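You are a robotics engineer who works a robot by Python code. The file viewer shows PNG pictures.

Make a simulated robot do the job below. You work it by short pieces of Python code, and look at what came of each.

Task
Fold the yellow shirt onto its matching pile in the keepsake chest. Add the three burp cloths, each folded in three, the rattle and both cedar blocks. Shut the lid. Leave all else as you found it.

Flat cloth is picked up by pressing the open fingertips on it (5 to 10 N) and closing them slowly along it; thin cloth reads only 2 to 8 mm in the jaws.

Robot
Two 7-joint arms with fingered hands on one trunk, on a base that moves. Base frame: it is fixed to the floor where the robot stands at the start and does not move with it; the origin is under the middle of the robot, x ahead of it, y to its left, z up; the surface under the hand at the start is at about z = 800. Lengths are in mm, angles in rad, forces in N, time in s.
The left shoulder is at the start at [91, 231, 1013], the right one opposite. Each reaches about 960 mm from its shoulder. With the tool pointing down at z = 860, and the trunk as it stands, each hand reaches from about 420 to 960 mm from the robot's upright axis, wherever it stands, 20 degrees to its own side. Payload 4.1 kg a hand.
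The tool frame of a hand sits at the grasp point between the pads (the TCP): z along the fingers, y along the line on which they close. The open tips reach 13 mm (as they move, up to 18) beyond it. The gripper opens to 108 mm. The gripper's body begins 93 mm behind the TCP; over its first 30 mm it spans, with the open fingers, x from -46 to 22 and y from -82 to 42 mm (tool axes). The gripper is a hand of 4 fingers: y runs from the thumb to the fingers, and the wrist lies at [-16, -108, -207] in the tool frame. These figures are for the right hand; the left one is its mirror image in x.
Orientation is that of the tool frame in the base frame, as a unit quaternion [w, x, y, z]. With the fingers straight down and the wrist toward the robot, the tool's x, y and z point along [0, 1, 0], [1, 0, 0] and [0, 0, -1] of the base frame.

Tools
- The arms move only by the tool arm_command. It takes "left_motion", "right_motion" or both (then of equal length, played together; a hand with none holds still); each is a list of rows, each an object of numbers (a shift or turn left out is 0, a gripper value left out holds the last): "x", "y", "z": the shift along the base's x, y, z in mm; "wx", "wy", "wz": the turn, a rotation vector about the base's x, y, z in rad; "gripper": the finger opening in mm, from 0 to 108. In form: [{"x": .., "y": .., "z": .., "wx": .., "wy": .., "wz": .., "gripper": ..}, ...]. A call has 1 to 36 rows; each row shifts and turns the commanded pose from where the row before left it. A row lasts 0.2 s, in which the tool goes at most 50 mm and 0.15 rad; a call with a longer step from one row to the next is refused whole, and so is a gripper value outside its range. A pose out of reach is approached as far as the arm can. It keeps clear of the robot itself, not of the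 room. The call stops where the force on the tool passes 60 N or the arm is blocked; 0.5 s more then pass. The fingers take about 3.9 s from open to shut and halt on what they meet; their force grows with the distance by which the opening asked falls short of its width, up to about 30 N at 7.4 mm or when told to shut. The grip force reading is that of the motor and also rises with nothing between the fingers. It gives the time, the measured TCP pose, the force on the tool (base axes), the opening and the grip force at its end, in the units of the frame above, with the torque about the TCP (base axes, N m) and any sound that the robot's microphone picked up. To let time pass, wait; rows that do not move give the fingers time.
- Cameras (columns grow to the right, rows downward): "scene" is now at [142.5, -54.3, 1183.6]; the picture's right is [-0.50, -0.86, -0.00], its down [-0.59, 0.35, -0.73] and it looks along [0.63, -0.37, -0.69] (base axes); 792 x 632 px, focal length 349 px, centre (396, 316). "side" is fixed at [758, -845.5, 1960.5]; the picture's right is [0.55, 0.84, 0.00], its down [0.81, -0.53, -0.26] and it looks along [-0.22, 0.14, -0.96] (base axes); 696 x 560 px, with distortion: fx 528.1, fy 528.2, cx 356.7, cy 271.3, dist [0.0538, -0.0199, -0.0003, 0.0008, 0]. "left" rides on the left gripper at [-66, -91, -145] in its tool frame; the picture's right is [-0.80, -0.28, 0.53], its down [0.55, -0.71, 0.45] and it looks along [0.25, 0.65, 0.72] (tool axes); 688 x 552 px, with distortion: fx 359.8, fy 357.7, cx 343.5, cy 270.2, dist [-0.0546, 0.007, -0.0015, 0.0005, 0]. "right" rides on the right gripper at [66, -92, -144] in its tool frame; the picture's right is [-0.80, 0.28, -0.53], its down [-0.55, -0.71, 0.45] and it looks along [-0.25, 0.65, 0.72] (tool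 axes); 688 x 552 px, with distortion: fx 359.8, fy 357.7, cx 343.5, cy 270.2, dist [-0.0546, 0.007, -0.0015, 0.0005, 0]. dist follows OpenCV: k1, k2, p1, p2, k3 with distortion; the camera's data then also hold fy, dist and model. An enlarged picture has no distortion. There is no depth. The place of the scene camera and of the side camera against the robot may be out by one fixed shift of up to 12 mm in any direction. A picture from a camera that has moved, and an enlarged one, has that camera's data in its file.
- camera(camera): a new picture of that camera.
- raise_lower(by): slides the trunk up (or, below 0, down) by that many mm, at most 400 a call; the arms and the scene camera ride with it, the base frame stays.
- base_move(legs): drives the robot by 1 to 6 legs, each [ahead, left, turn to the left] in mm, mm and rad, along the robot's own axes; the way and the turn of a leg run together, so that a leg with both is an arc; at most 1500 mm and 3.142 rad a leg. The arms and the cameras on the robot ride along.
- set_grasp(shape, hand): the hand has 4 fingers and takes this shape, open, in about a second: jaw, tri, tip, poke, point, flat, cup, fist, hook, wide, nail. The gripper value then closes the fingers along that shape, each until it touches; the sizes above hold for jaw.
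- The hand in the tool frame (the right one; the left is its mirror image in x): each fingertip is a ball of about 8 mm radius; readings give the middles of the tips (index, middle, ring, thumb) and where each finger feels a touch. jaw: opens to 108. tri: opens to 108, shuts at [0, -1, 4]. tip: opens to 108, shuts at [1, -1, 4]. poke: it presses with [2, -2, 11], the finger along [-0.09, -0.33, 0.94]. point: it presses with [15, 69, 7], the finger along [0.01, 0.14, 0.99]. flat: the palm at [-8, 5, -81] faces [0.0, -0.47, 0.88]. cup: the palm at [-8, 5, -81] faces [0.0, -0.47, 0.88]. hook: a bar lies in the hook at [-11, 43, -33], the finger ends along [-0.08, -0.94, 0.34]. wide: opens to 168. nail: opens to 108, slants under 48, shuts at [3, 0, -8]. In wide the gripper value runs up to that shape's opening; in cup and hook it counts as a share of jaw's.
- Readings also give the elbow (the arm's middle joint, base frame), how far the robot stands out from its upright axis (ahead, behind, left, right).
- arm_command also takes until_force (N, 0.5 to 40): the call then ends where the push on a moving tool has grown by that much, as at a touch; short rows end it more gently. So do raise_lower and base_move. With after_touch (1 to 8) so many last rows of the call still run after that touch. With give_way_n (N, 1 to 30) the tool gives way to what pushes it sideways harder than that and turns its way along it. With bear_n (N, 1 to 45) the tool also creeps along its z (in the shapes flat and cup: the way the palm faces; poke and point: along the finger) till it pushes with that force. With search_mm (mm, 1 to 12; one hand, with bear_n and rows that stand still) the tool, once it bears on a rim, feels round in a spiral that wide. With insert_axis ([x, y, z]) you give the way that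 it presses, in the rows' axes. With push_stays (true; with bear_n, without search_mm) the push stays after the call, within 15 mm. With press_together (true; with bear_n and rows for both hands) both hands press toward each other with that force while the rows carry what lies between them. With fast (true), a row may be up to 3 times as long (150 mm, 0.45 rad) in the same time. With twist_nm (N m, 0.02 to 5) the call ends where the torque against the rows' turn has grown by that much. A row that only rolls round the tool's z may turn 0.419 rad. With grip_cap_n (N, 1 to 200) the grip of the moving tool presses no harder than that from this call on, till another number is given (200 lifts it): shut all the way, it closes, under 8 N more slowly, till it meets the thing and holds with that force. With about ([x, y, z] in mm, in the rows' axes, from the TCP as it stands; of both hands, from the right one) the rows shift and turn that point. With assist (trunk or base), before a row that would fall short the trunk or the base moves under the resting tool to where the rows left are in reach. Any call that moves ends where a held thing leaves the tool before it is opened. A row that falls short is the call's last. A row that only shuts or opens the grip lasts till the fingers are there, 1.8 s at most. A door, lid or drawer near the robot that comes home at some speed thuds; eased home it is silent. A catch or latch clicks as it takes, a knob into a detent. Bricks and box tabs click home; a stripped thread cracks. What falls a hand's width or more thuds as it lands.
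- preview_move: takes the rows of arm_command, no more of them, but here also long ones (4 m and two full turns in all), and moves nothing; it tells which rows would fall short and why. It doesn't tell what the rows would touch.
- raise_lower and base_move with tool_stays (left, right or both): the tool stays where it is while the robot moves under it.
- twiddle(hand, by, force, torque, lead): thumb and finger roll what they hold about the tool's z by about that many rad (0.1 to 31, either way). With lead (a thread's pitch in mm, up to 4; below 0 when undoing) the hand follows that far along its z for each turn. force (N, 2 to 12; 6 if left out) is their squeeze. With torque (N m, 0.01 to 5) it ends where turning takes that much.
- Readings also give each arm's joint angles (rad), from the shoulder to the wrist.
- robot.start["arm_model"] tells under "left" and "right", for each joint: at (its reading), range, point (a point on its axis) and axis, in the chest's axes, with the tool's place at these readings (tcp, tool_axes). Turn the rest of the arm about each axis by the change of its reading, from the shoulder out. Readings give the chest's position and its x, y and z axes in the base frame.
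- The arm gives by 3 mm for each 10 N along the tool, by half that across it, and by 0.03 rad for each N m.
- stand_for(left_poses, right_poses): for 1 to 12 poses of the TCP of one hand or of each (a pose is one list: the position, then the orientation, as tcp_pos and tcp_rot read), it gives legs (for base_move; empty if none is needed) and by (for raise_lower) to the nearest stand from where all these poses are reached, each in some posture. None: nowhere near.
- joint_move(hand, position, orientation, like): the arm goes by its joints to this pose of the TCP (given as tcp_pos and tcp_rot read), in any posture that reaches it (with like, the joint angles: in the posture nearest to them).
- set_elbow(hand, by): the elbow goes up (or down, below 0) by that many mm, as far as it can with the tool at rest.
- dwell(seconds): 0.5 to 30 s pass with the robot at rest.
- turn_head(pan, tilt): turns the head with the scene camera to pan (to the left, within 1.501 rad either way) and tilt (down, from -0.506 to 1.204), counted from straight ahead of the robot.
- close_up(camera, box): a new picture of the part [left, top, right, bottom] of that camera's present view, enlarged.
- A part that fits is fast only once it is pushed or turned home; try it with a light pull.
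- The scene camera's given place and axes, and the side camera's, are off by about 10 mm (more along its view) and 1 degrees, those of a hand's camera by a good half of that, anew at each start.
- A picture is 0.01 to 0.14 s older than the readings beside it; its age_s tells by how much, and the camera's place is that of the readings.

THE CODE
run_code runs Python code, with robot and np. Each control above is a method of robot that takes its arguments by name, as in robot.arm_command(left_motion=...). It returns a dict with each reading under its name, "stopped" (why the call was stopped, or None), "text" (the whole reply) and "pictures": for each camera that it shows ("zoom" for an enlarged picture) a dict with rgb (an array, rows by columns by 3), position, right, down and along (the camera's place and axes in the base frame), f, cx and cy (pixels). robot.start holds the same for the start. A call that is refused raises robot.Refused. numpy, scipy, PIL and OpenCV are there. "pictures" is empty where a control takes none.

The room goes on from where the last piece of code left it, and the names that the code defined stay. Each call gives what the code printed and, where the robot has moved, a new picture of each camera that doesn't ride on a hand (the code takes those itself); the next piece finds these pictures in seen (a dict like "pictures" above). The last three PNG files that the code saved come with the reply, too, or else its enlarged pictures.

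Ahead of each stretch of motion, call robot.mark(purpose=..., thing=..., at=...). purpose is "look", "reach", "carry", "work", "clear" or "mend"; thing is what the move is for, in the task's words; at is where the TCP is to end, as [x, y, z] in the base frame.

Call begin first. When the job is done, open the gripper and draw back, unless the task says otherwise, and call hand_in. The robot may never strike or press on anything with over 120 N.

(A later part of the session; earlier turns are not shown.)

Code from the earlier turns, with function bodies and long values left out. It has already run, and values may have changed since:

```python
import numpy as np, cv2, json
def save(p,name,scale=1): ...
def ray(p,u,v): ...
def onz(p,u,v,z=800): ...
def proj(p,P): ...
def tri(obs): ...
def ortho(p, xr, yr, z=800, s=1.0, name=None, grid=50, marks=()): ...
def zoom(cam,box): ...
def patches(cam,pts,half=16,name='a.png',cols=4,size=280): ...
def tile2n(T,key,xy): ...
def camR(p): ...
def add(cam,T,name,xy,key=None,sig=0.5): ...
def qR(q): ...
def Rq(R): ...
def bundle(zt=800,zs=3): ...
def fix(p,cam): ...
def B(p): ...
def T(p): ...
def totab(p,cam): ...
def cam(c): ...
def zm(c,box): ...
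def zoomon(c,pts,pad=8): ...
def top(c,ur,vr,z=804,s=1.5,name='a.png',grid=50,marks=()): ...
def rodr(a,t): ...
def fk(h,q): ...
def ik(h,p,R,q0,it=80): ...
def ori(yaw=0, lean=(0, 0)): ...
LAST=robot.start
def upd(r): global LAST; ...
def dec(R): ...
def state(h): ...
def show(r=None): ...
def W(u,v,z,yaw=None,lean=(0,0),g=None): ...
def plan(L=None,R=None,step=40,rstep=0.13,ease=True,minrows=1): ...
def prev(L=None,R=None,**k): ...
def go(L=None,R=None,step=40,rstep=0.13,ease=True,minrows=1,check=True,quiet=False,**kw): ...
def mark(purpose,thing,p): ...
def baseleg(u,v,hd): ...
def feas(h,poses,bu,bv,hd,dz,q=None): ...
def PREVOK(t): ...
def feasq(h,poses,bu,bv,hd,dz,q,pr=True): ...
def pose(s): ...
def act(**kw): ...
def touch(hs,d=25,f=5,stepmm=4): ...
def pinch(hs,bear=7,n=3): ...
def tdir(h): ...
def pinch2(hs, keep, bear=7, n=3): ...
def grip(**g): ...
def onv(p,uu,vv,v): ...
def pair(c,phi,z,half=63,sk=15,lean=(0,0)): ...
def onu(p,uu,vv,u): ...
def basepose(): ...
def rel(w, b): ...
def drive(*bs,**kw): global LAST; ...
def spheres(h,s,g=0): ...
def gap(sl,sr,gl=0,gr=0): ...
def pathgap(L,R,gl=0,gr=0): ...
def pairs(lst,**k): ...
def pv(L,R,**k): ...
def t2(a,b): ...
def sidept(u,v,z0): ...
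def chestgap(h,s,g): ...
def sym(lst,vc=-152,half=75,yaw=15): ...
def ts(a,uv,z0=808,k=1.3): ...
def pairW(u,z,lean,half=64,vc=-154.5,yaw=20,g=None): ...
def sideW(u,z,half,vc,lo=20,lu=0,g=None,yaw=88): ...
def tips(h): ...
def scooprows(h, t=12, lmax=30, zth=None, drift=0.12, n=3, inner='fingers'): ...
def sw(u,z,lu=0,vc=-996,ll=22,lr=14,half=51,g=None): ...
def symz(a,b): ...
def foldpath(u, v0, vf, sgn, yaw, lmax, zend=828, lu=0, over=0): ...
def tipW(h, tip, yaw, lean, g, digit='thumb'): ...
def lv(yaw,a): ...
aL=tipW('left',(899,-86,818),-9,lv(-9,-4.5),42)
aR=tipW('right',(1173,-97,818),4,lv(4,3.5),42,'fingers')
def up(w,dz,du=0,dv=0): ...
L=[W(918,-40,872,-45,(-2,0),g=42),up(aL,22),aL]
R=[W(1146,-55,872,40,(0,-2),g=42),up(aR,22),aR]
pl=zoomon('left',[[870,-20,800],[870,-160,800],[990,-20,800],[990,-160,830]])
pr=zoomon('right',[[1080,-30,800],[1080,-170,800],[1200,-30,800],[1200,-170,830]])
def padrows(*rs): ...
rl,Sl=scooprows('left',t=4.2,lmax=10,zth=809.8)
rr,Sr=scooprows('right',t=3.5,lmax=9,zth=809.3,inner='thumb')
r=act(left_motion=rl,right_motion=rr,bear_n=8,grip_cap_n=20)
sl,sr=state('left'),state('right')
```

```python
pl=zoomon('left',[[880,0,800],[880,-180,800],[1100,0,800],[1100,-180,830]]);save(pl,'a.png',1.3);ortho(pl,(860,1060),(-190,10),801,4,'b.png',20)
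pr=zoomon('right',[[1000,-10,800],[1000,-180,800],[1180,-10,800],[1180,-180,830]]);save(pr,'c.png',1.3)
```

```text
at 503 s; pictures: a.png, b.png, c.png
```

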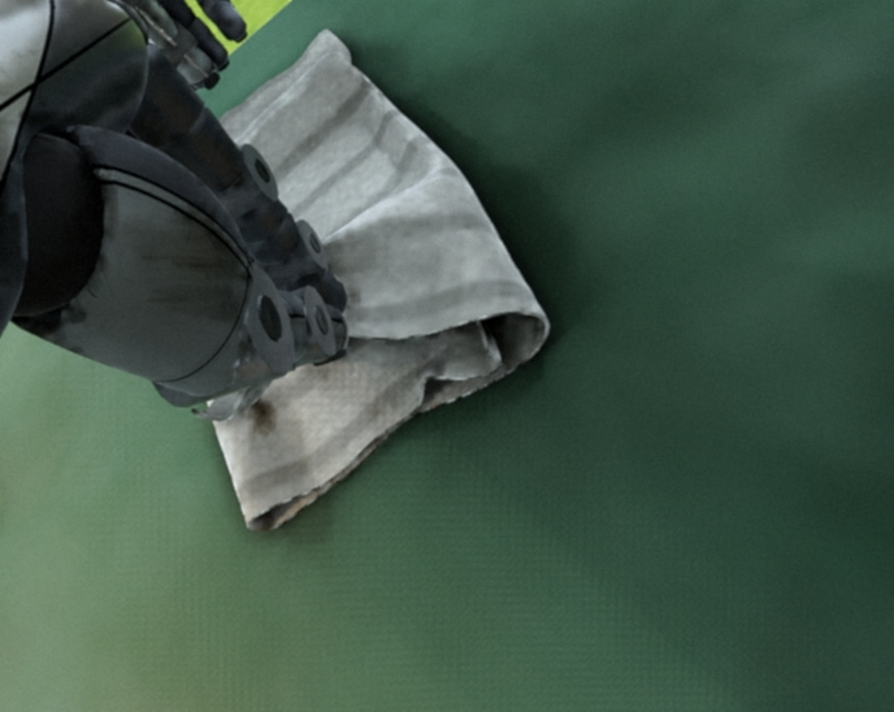

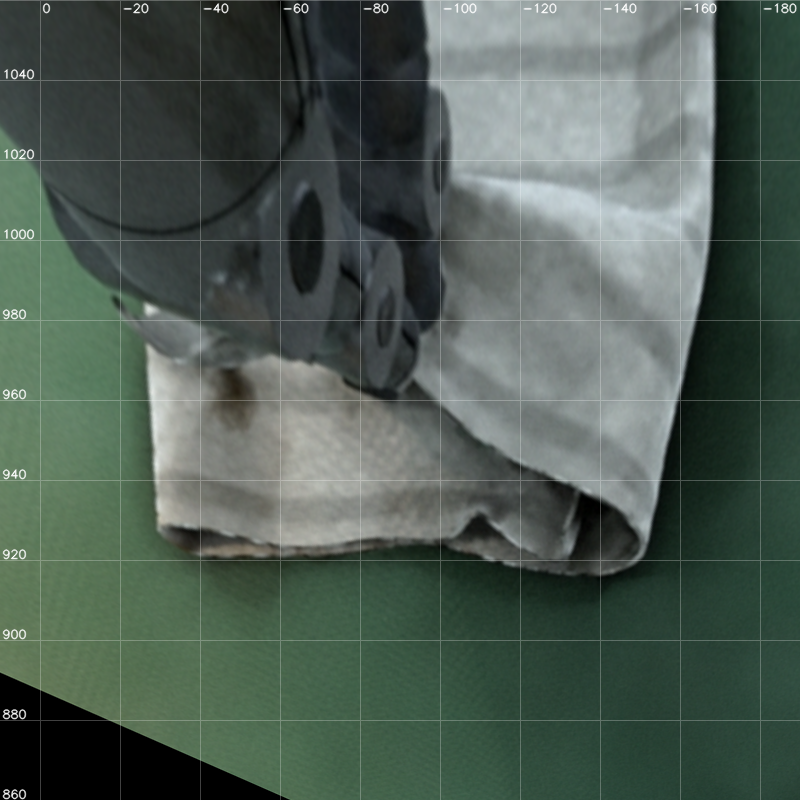

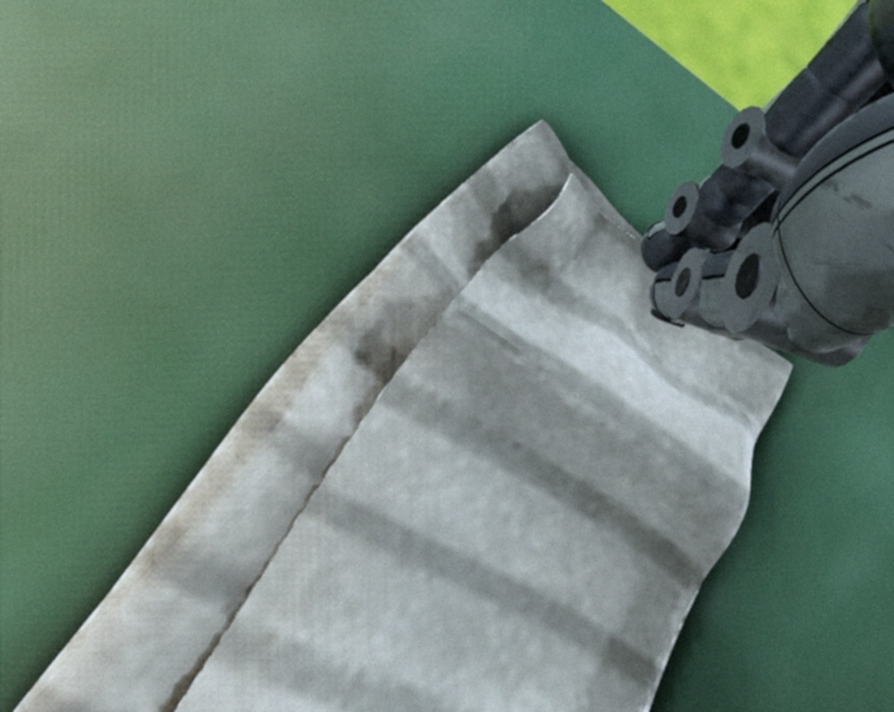

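```python
mark('mend','folded white burp cloth',[948,-45,816])
sl=state('left')
go(L=[W(936,-92,822,sl[3],(-12,1.5))],R=[W(1126,-85,862,22,(5,0),g=50)],step=20,quiet=True)
go(L=[W(924,-90,821,sl[3],(-8,1.5),g=42)],R=[W(1124,-70,862,45,(2,0))],minrows=6,quiet=True)
L=[W(915,-88,850,-15,(-4,1)),W(935,-55,862,-55,(-2,1)),W(950,-46,850,-91,(0,1.5))]
R=[W(1122,-62,860,60,(0,0)),W(1120,-58,856,76,(0,1)),W(1119,-56,850,87,(0,1.5))]
print(pathgap(L,R,42,50),pv(L,R,step=25))
go(L=L,R=R,step=25)
print(tips('left'),tips('right'))
pl=zoomon('left',[[890,10,800],[890,-170,800],[1060,10,800],[1060,-170,830]]);ortho(pl,(880,1060),(-180,20),805,4,'a.png',20,[tuple(t[:2]) for t in tips('left')])
pr=zoomon('right',[[1020,10,800],[1020,-170,800],[1190,10,800],[1190,-170,830]]);ortho(pr,(1010,1190),(-180,20),805,4,'b.png',20,[tuple(t[:2]) for t in tips('right')])
Zs=top('scene',(860,1220),(-250,50),805,2.4,'c.png')
```

```text
[(66, 12, 20), (65, 11, 20), (67, 11, 20)] (14, 'every row is in reach')
t 508.9 stopped: None
  left [949.9 -44.4 849.3 -90.8  -0.2   1.8] F [ 2.  -1.2  0.8] w 41.3 gf 0.1 elbow [ 811.  356. 1171.]
  right [1118.7  -55.6  850.1   87.2   -0.     1.2] F [-0.8 -0.2  1.4] w 49.9 gf 0.3 elbow [ 872. -385. 1131.]
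  base [ 417.9 -103.3] -0.1 chest z 1224.2
[[941.1 -72.3 845.3]
 [959.2 -73.8 845.5]
 [976.5 -73.8 850.3]
 [952.4 -15.2 845.3]] [[1112.   -23.   844.5]
 [1130.   -23.5  845.6]
 [1148.1  -24.   849.8]
 [1119.7  -88.9  847.5]]
at 509 s; pictures: scene, side, a.png, b.png, c.png
```

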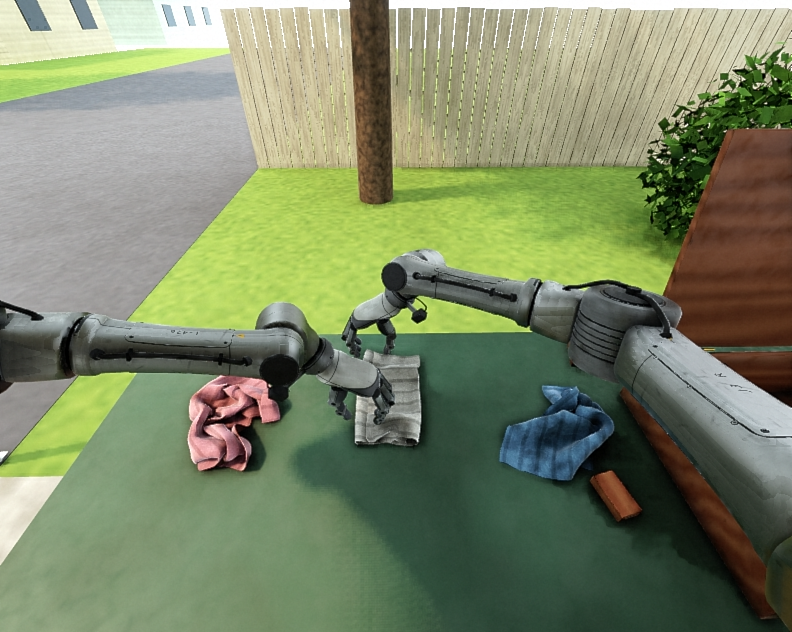

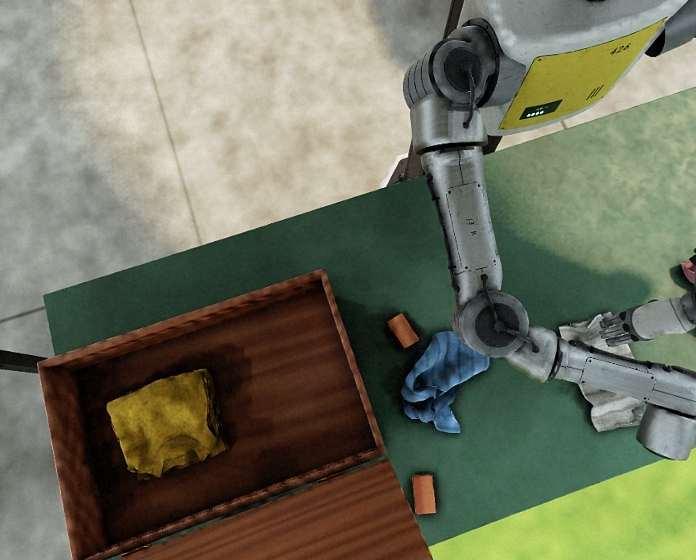

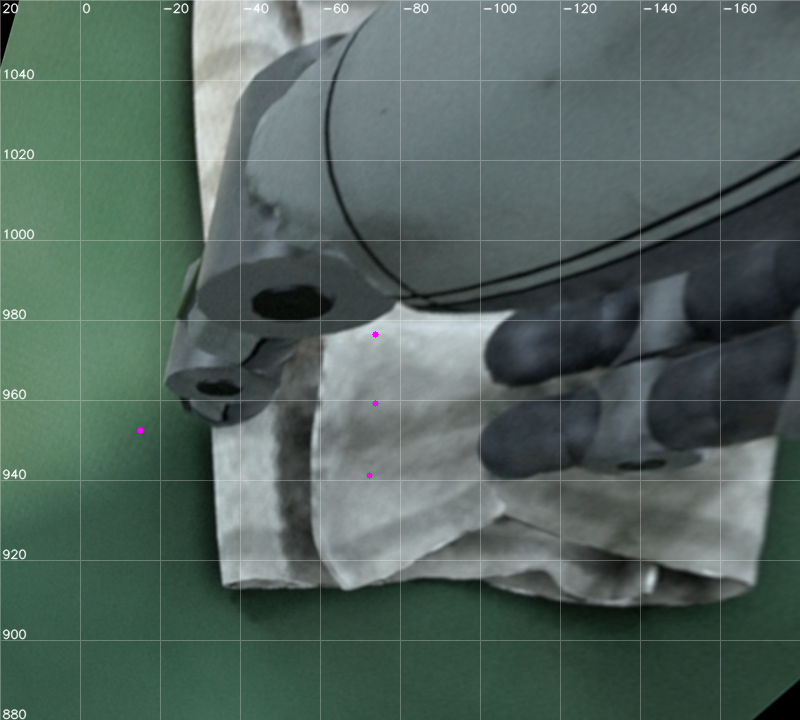

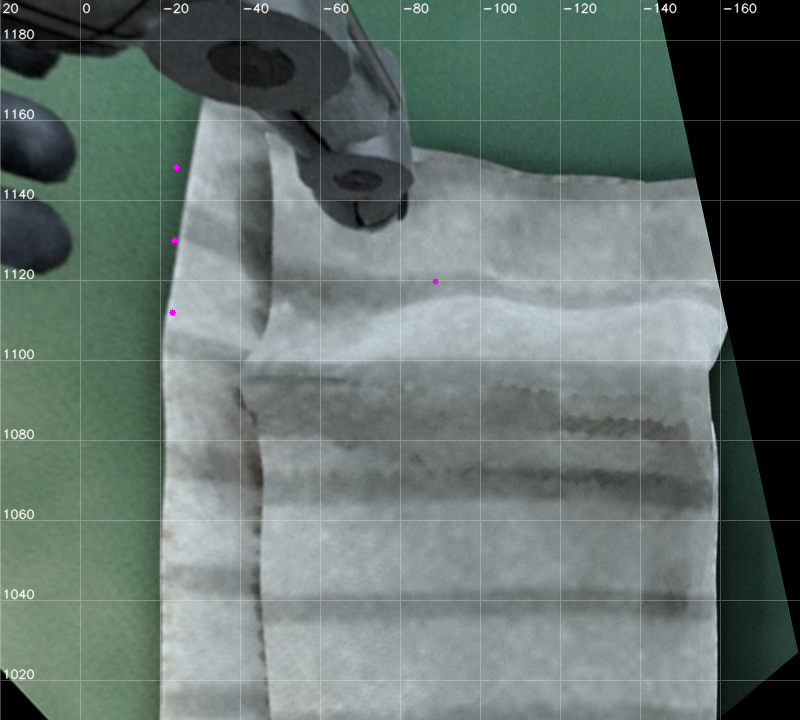

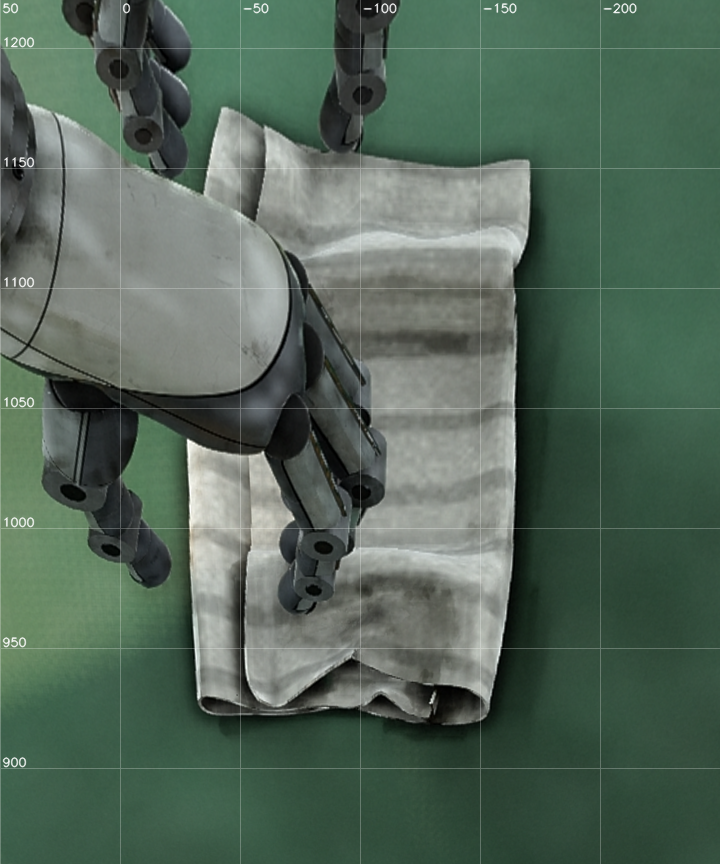

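```python
go(L=[W(947,-53,822,-91,(0,1.5),g=54)],R=[W(1128,-54,822,87,(0,1.5),g=54)],step=12,quiet=True)
touch(['left','right'],d=12,stepmm=3)
print(tips('left'),tips('right'))
pinch2(['left','right'],{'left':0.75,'right':-0.75},bear=9)
sl,sr=state('left'),state('right')
mark('carry','folded white burp cloth',[770,-760,835])
go(L=[W(sl[0]-1,sl[1]-4,860,sl[3],(0,5))],R=[W(sr[0]+2,sr[1]-4,860,sr[3],(0,5))],step=14)
print(LAST['left_fingertips'],LAST['right_fingertips'])
save(cam('left'),'a.png',1.1);save(cam('right'),'b.png',1.1)
Zs=zoomon('scene',[[890,0,800],[890,-190,800],[1190,0,800],[1190,-190,880]]);save(Zs,'c.png',1.2)
```

```text
t 511.7 stopped: stopped in row 4 (right hand): the force on the tool changed by as much as was asked; the commanded pose now lies on the row's line, as far along as the tool got
  left [947.4 -53.8 815.  -90.8  -0.2   1.6] F [ 0.7 -1.6  1.6] w 53.8 gf 0.0 elbow [ 813.  345. 1145.]
  right [1128.4  -53.6  814.3   86.8    0.     1.8] F [-2.3  1.   0.5] w 54.2 gf 0.0 elbow [ 870. -360. 1115.]
  base [ 417.9 -103.3] -0.1 chest z 1223.2
  ! right_touch: [-, [-14.6, 33.3, 13.0], -, -]
[[938.7 -87.3 812.7]
 [956.4 -88.6 811.8]
 [973.6 -89.  816.4]
 [951.2 -18.2 810.4]] [[1122.1  -19.4  809.1]
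 [1139.8  -19.3  809.2]
 [1157.8  -19.4  813.5]
 [1129.   -89.1  812.5]]
t 515.0 stopped: None
  left [947.3 -72.8 814.7 -90.8   0.1   1.2] F [ 1.1 -1.1  7.1] w 0.6 gf 20.3 elbow [ 822.  329. 1139.]
  right [1128.   -72.7  815.    86.8   -0.2    1.7] F [-0.3  2.4 10. ] w 0.0 gf 19.9 elbow [ 868. -377. 1114.]
  base [ 417.9 -103.3] -0.1 chest z 1223.4
left [[-7.6, 6.9, 3.8], [10.3, 4.7, 3.7], [27.1, 1.7, -0.2], [-1.6, -9.8, 3.8]] None
right [[1.8, 4.2, 4.3], [-10.2, 4.5, 4.3], [-27.3, -0.3, -0.1], [0.4, -12.8, 3.5]] None
t 516.7 stopped: None
  left [946.1 -77.  856.5 -90.9  -0.    5.2] F [ 0.4 -2.   0.2] w 0.0 gf 19.9 elbow [ 817.  345. 1157.]
  right [1129.3  -77.   854.3   86.9    0.4    5. ] F [-0.9  0.2 -2. ] w 0.0 gf 19.9 elbow [ 876. -383. 1140.]
  base [ 417.9 -103.3] -0.1 chest z 1223.3
[[-7.1, 7.0, 4.8], [11.1, 5.6, 5.1], [26.9, 1.4, 0.3], [-2.1, -9.9, 2.7]] [[1.8, 4.2, 4.3], [-9.6, 3.0, 5.0], [-27.3, -0.3, -0.1], [0.4, -12.8, 3.5]]
at 517 s; pictures: scene, side, a.png, b.png, c.png
```

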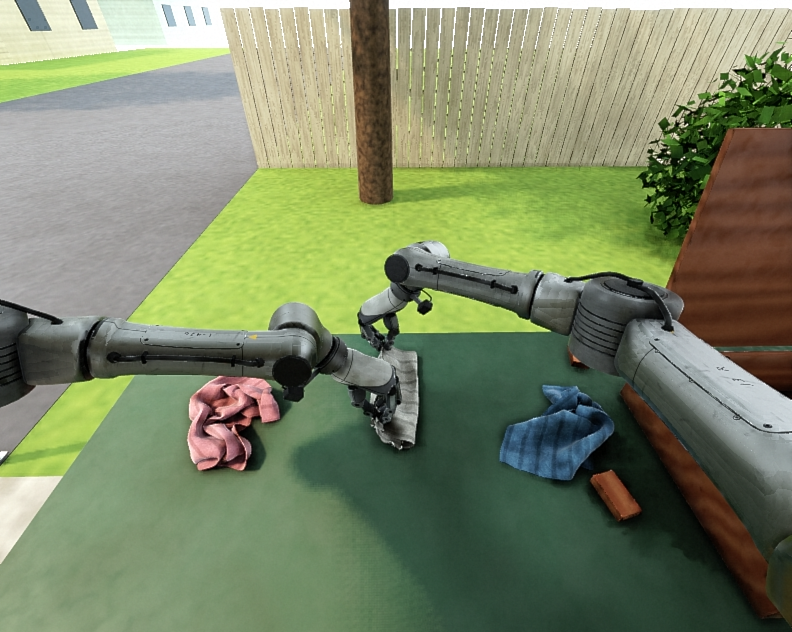

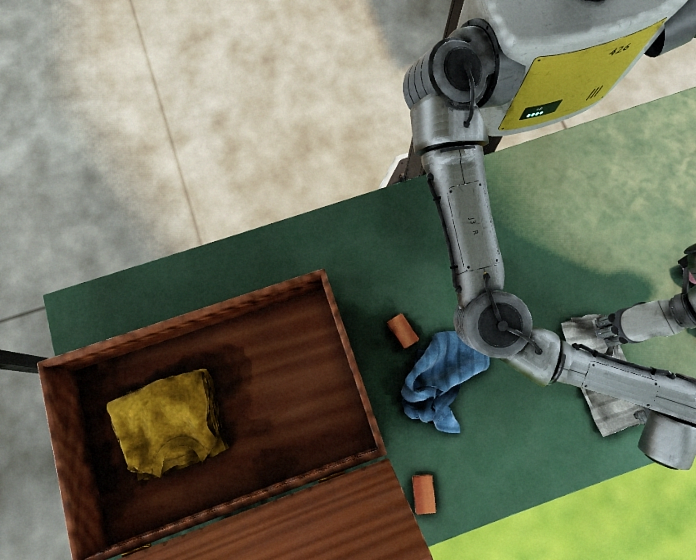

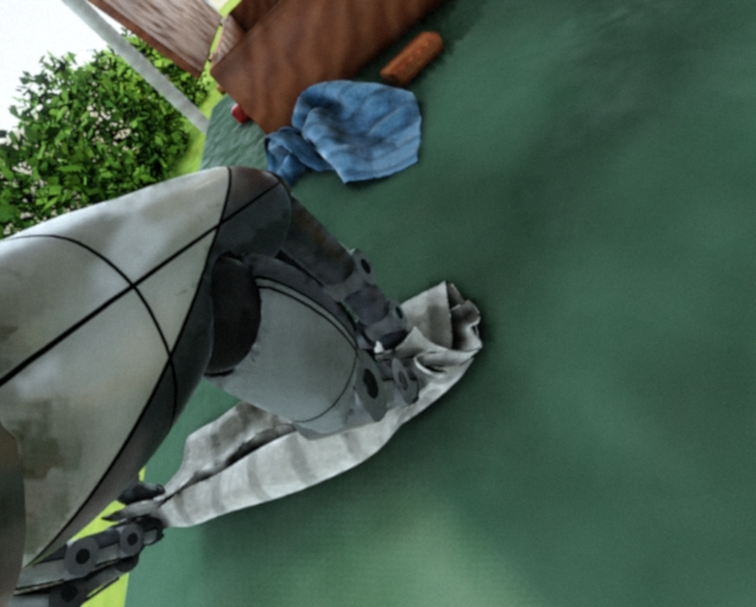

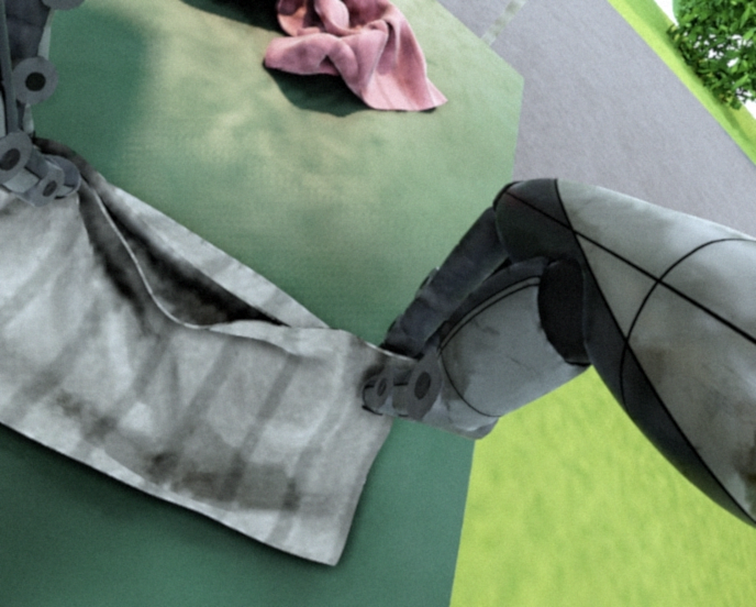

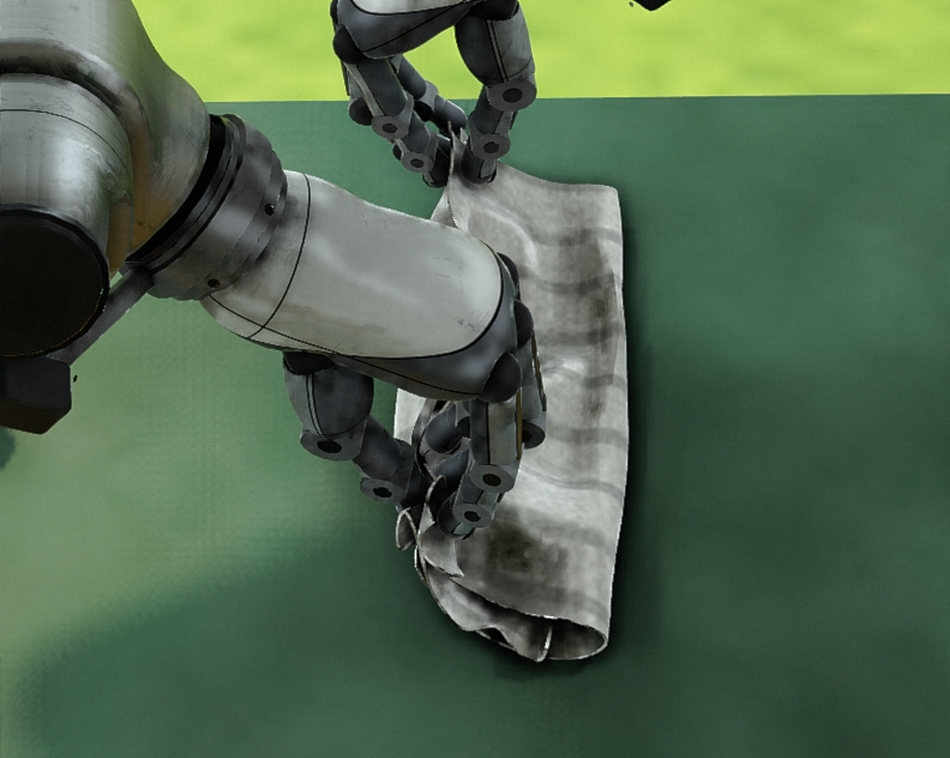

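```python
L=[W(945,-115,905,-91,(0,3)),W(945,-135,980,-91,(0,0)),W(945,-137,1055,-91,(0,0))]
R=[W(1130,-115,905,87,(0,3)),W(1130,-135,980,88,(0,0)),W(1130,-137,1055,88,(0,0))]
print(pv(L,R,step=32))
go(L=L,R=R,step=32)
print(LAST['left_fingertips'],LAST['right_fingertips'])
save(cam('left'),'a.png',1.1);save(cam('right'),'b.png',1.1)
```

```text
(8, 'every row is in reach')
t 519.3 stopped: None
  left [ 944.8 -137.9 1055.   -91.     0.1   -0.2] F [ 1.3 -1.8 -0.5] w 0.0 gf 19.8 elbow [ 853.  297. 1280.]
  right [1130.1 -138.1 1054.6   88.    -0.1    0.2] F [-0.7 -0.5 -0.8] w 0.0 gf 20.0 elbow [ 870. -463. 1240.]
  base [ 417.9 -103.3] -0.1 chest z 1222.7
[[-9.1, 6.7, 4.4], [10.3, 4.5, 5.2], [26.9, 1.4, 0.3], [-0.8, -8.2, 2.8]] [[1.8, 4.2, 4.3], [-10.9, 3.4, 5.7], [-27.3, -0.3, -0.1], [0.4, -12.8, 3.5]]
at 519 s; pictures: scene, side, a.png, b.png
```

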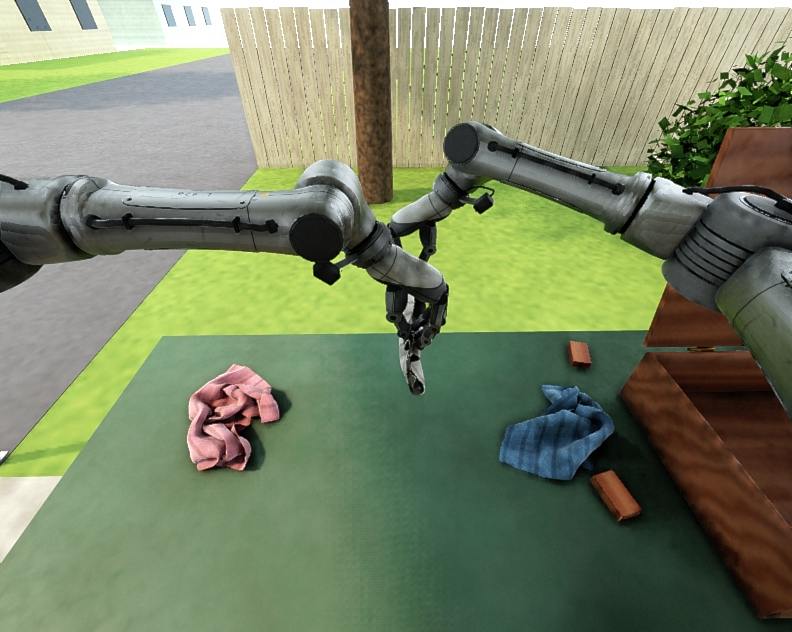

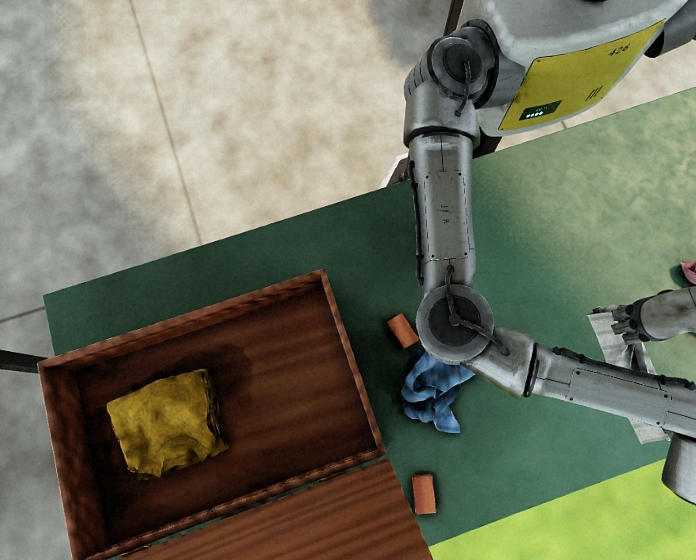

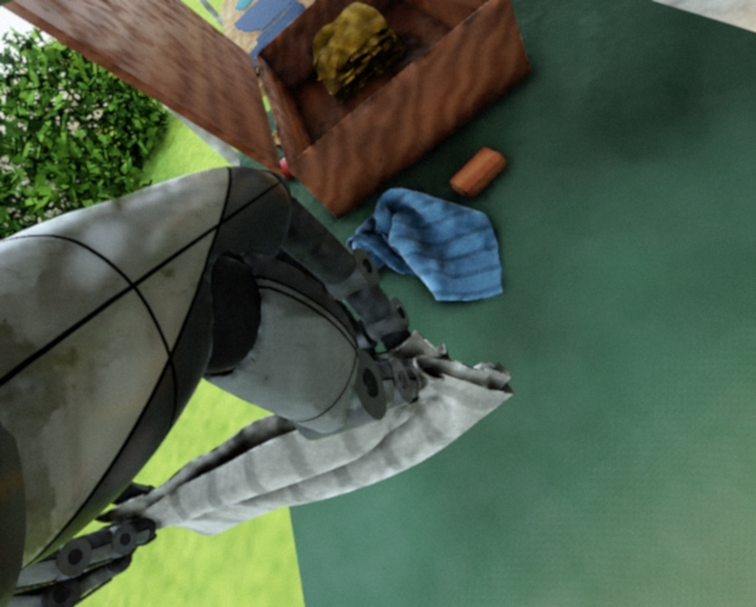

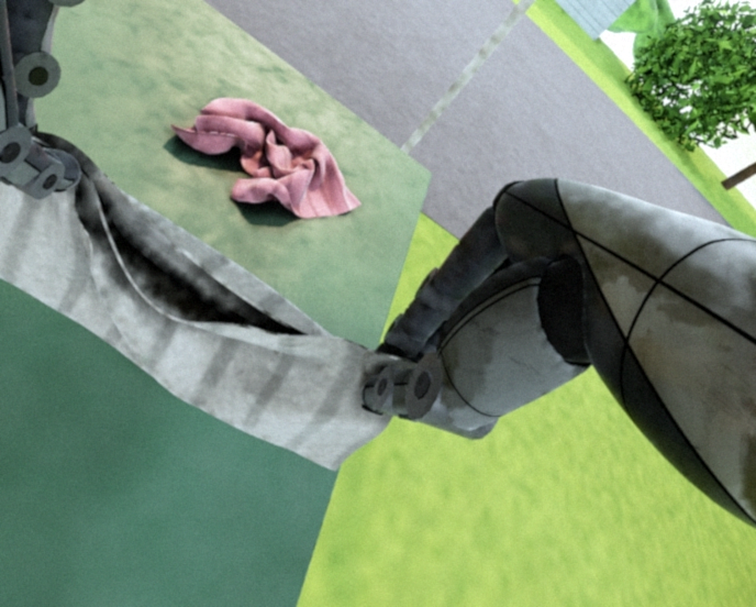

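```python
drive((285,-450,0),(243,-800,0))
print(LAST['left_fingertips'],LAST['right_fingertips'])
def cl(v,z,lv_=0,g=None,ul=770,ur=955): return W(ul,v,z,-92,(0,lv_),g=g),W(ur,v,z,89,(0,lv_),g=g)
P=[cl(-843,960),cl(-843,905),cl(-815,888),cl(-778,858),cl(-760,836),cl(-738,836,0,54)]
print([(chestgap('left',a['s'],54),chestgap('right',b['s'],54)) for a,b in P])
Zs=zoomon('scene',[[680,-700,850],[680,-950,850],[1000,-700,850],[1000,-950,850],[770,-830,1080]]);save(Zs,'c.png',1.2)
```

```text
t 524.2 stopped: None
  left [ 769.3 -834.5 1055.5  -90.9    0.3   -0.2] F [ 0.6 -1.3  0.1] w 0.0 gf 19.7 elbow [ 677. -400. 1280.]
  right [ 954.1 -834.6 1054.7   88.1   -0.1    0.2] F [-0.7  0.4 -0.9] w 0.0 gf 19.8 elbow [  695. -1161.  1240.]
  base [ 242.7 -799.9] 0.1 chest z 1222.8
[[-9.1, 6.7, 4.4], [10.3, 4.5, 5.2], [26.9, 1.4, 0.3], [-0.8, -8.2, 2.8]] [[1.8, 4.2, 4.3], [-10.9, 3.4, 5.7], [-27.3, -0.3, -0.1], [0.4, -12.8, 3.5]]
[((84, 0), (37, 8)), ((79, 1), (28, 9)), ((78, 2), (28, 10)), ((56, 20), (27, 10)), ((38, 20), (25, 12)), ((33, 20), (25, 12))]
at 525 s; pictures: scene, side, c.png
```

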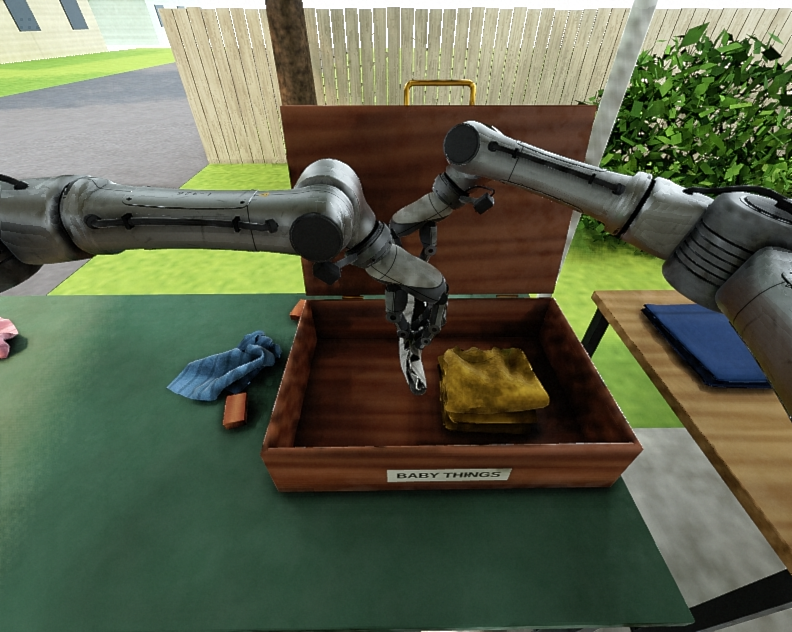

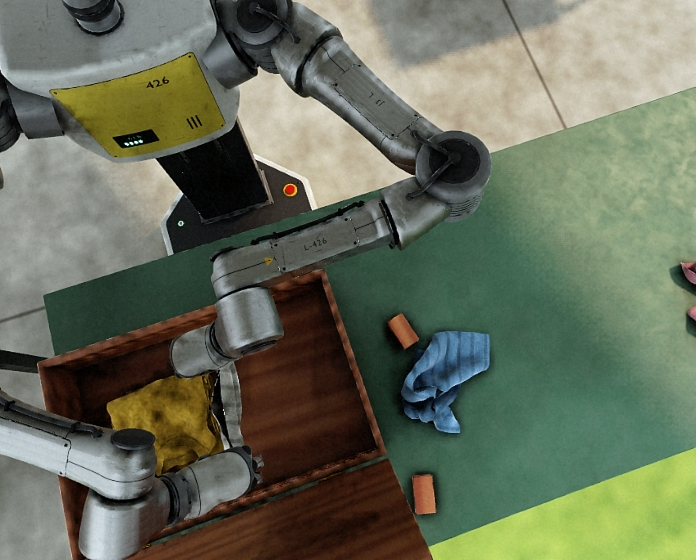

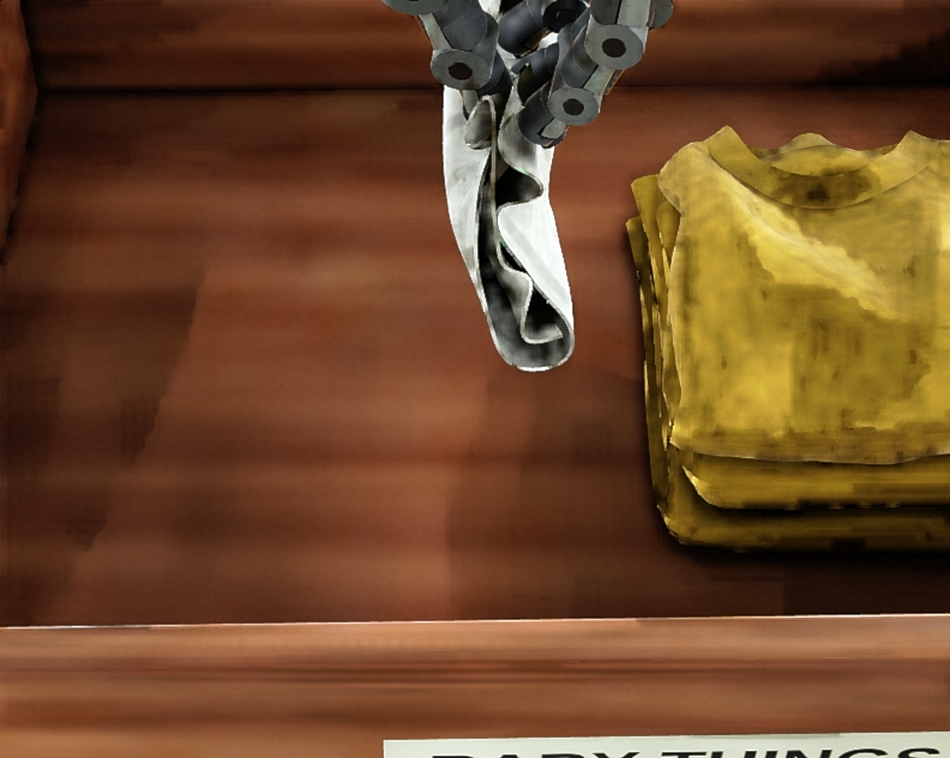

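```python
P=[cl(-842,975),cl(-841,912),cl(-815,890),cl(-780,866),cl(-760,845)]
L=[p[0] for p in P];R=[p[1] for p in P]
print(pv(L,R,step=26))
go(L=L,R=R,step=26)
Zs=zoomon('scene',[[700,-650,815],[700,-920,815],[1010,-650,815],[1010,-920,850]]);save(Zs,'c.png',1.2)
save(cam('left'),'a.png',1.1);save(cam('right'),'b.png',1.1)
```

```text
(11, 'every row is in reach')
t 527.6 stopped: None
  left [ 769.5 -759.3  845.1  -92.    -0.2   -0. ] F [ 1.7 -0.8  1.3] w 0.0 gf 20.1 elbow [ 644. -356. 1161.]
  right [ 954.5 -759.7  844.5   88.6   -0.     0.2] F [-1.3  0.7  0. ] w 0.0 gf 19.7 elbow [  697. -1074.  1126.]
  base [ 242.7 -799.8] 0.1 chest z 1222.6
at 528 s; pictures: scene, side, c.png, a.png, b.png
```

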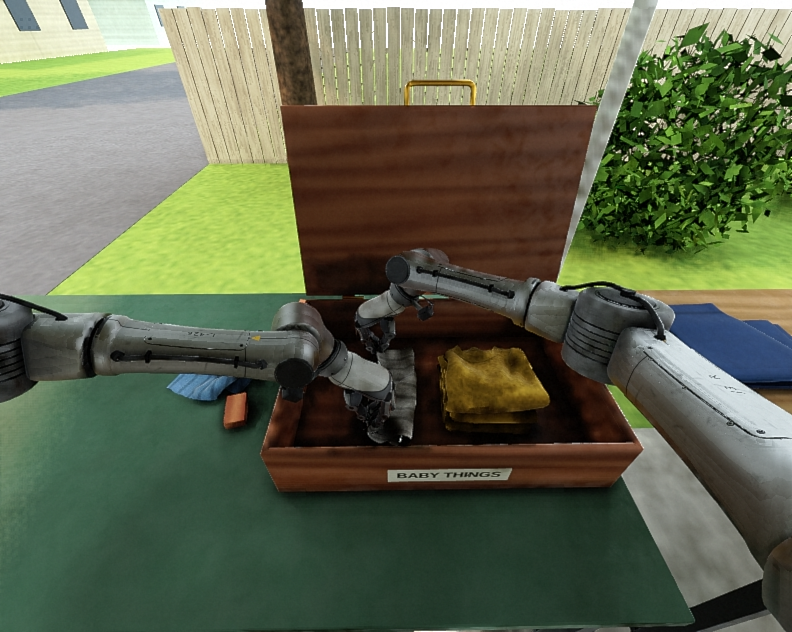

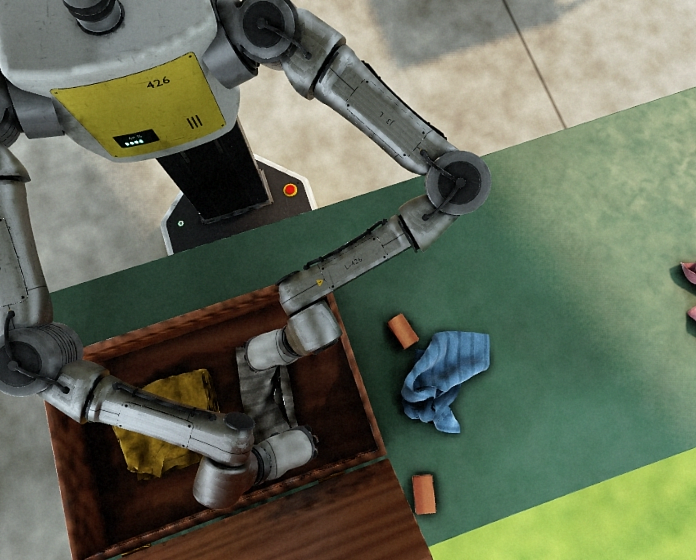

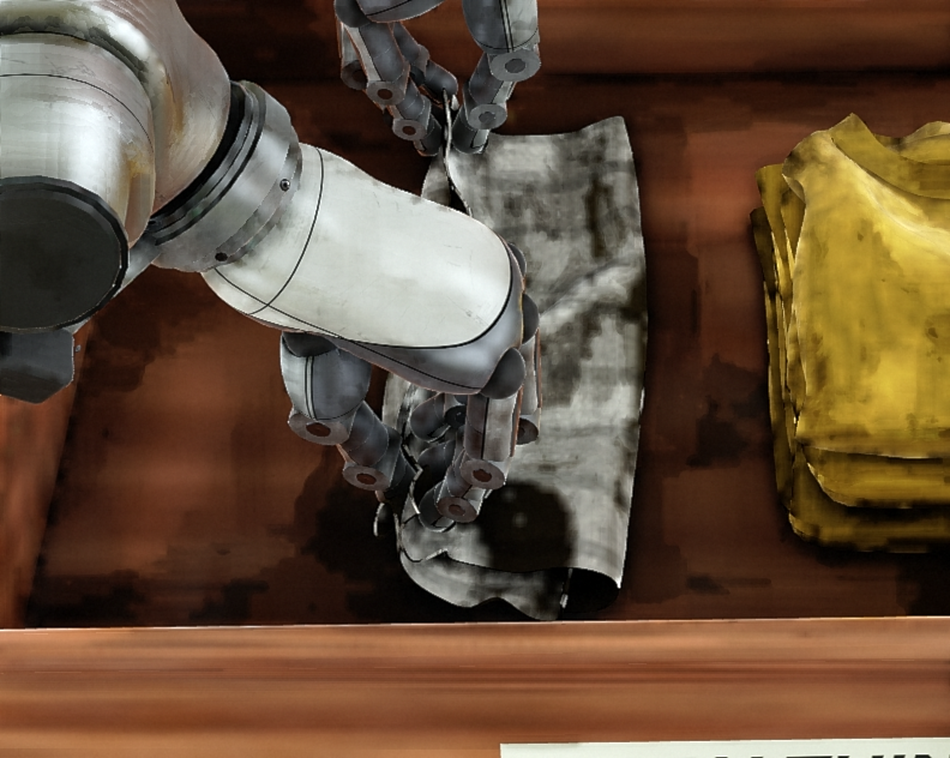

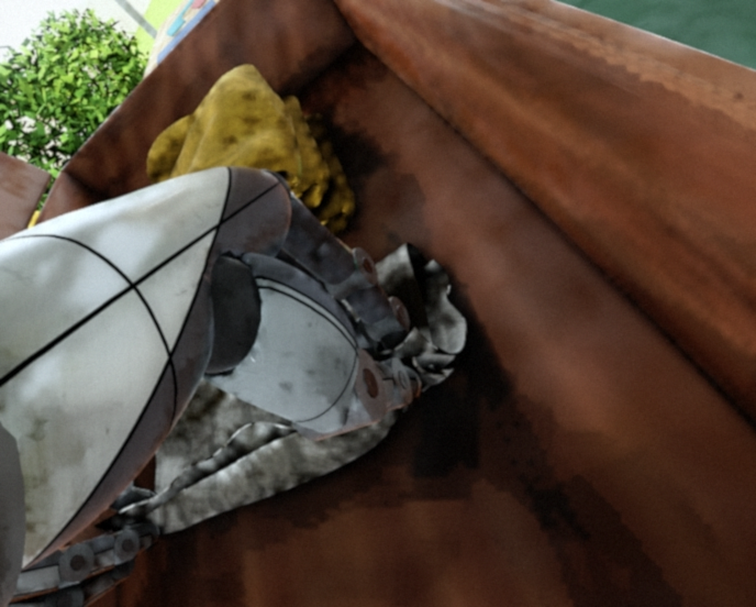

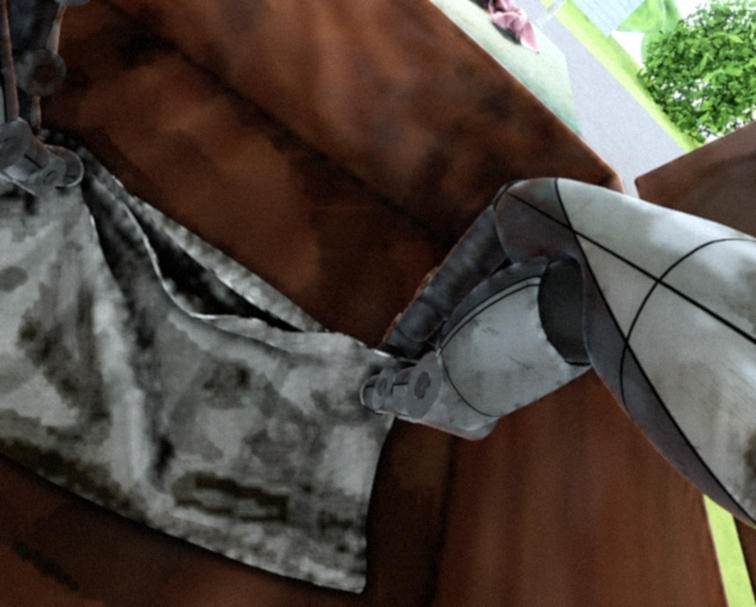

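```python
a,b=cl(-762,833)
go(L=[a],R=[b],step=4,until_force=6)
z0=state('left')[2]
mark('clear','folded white burp cloth',[770,-700,1010])
a,b=cl(-738,z0+2,0,50);go(L=[a],R=[b],minrows=9,quiet=True)
P=[cl(-722,z0+7,-8),cl(-695,z0+8,-10),cl(-688,z0+40,-8),cl(-690,960,-3),cl(-680,1010,0)]
L=[p[0] for p in P];R=[p[1] for p in P]
print([(chestgap('left',a['s'],50),chestgap('right',b['s'],50)) for a,b in P],pv(L,R,step=25))
go(L=L,R=R,step=25)
Zd=top('side',(680,1040),(-950,-600),822,2.6,'a.png')
Zs=zoomon('scene',[[700,-650,815],[700,-920,815],[1010,-650,815],[1010,-920,850]]);save(Zs,'c.png',1.2)
save(cam('left'),'b.png',1.1)
```

```text
t 529.1 stopped: None
  left [ 770.8 -762.5  834.3  -92.     0.1    0.1] F [ 2.1 -0.8  4.8] w 0.0 gf 20.1 elbow [ 646. -361. 1154.]
  right [ 955.5 -761.4  833.4   89.2    0.1   -0.2] F [-1.6  1.3  1.4] w 0.0 gf 19.8 elbow [  695. -1071.  1119.]
  base [ 242.7 -799.8] 0.1 chest z 1222.6
[((44, 18), (26, 11)), ((19, 18), (26, 11)), ((11, 18), (24, 2)), ((40, 16), (38, 8)), ((72, 16), (63, 8))] (10, 'every row is in reach')
t 534.4 stopped: None
  left [ 770.  -679.4 1010.6  -92.1   -0.3   -0.4] F [-0.6 -2.   0. ] w 51.0 gf 0.1 elbow [ 597. -291. 1276.]
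  right [ 955.1 -680.2 1010.7   88.8   -0.3    0.3] F [-1.4  0.5 -0.4] w 51.2 gf 0.0 elbow [  716. -1029.  1219.]
  base [ 242.7 -799.8] 0.1 chest z 1222.7
at 534 s; pictures: scene, side, a.png, c.png, b.png
```

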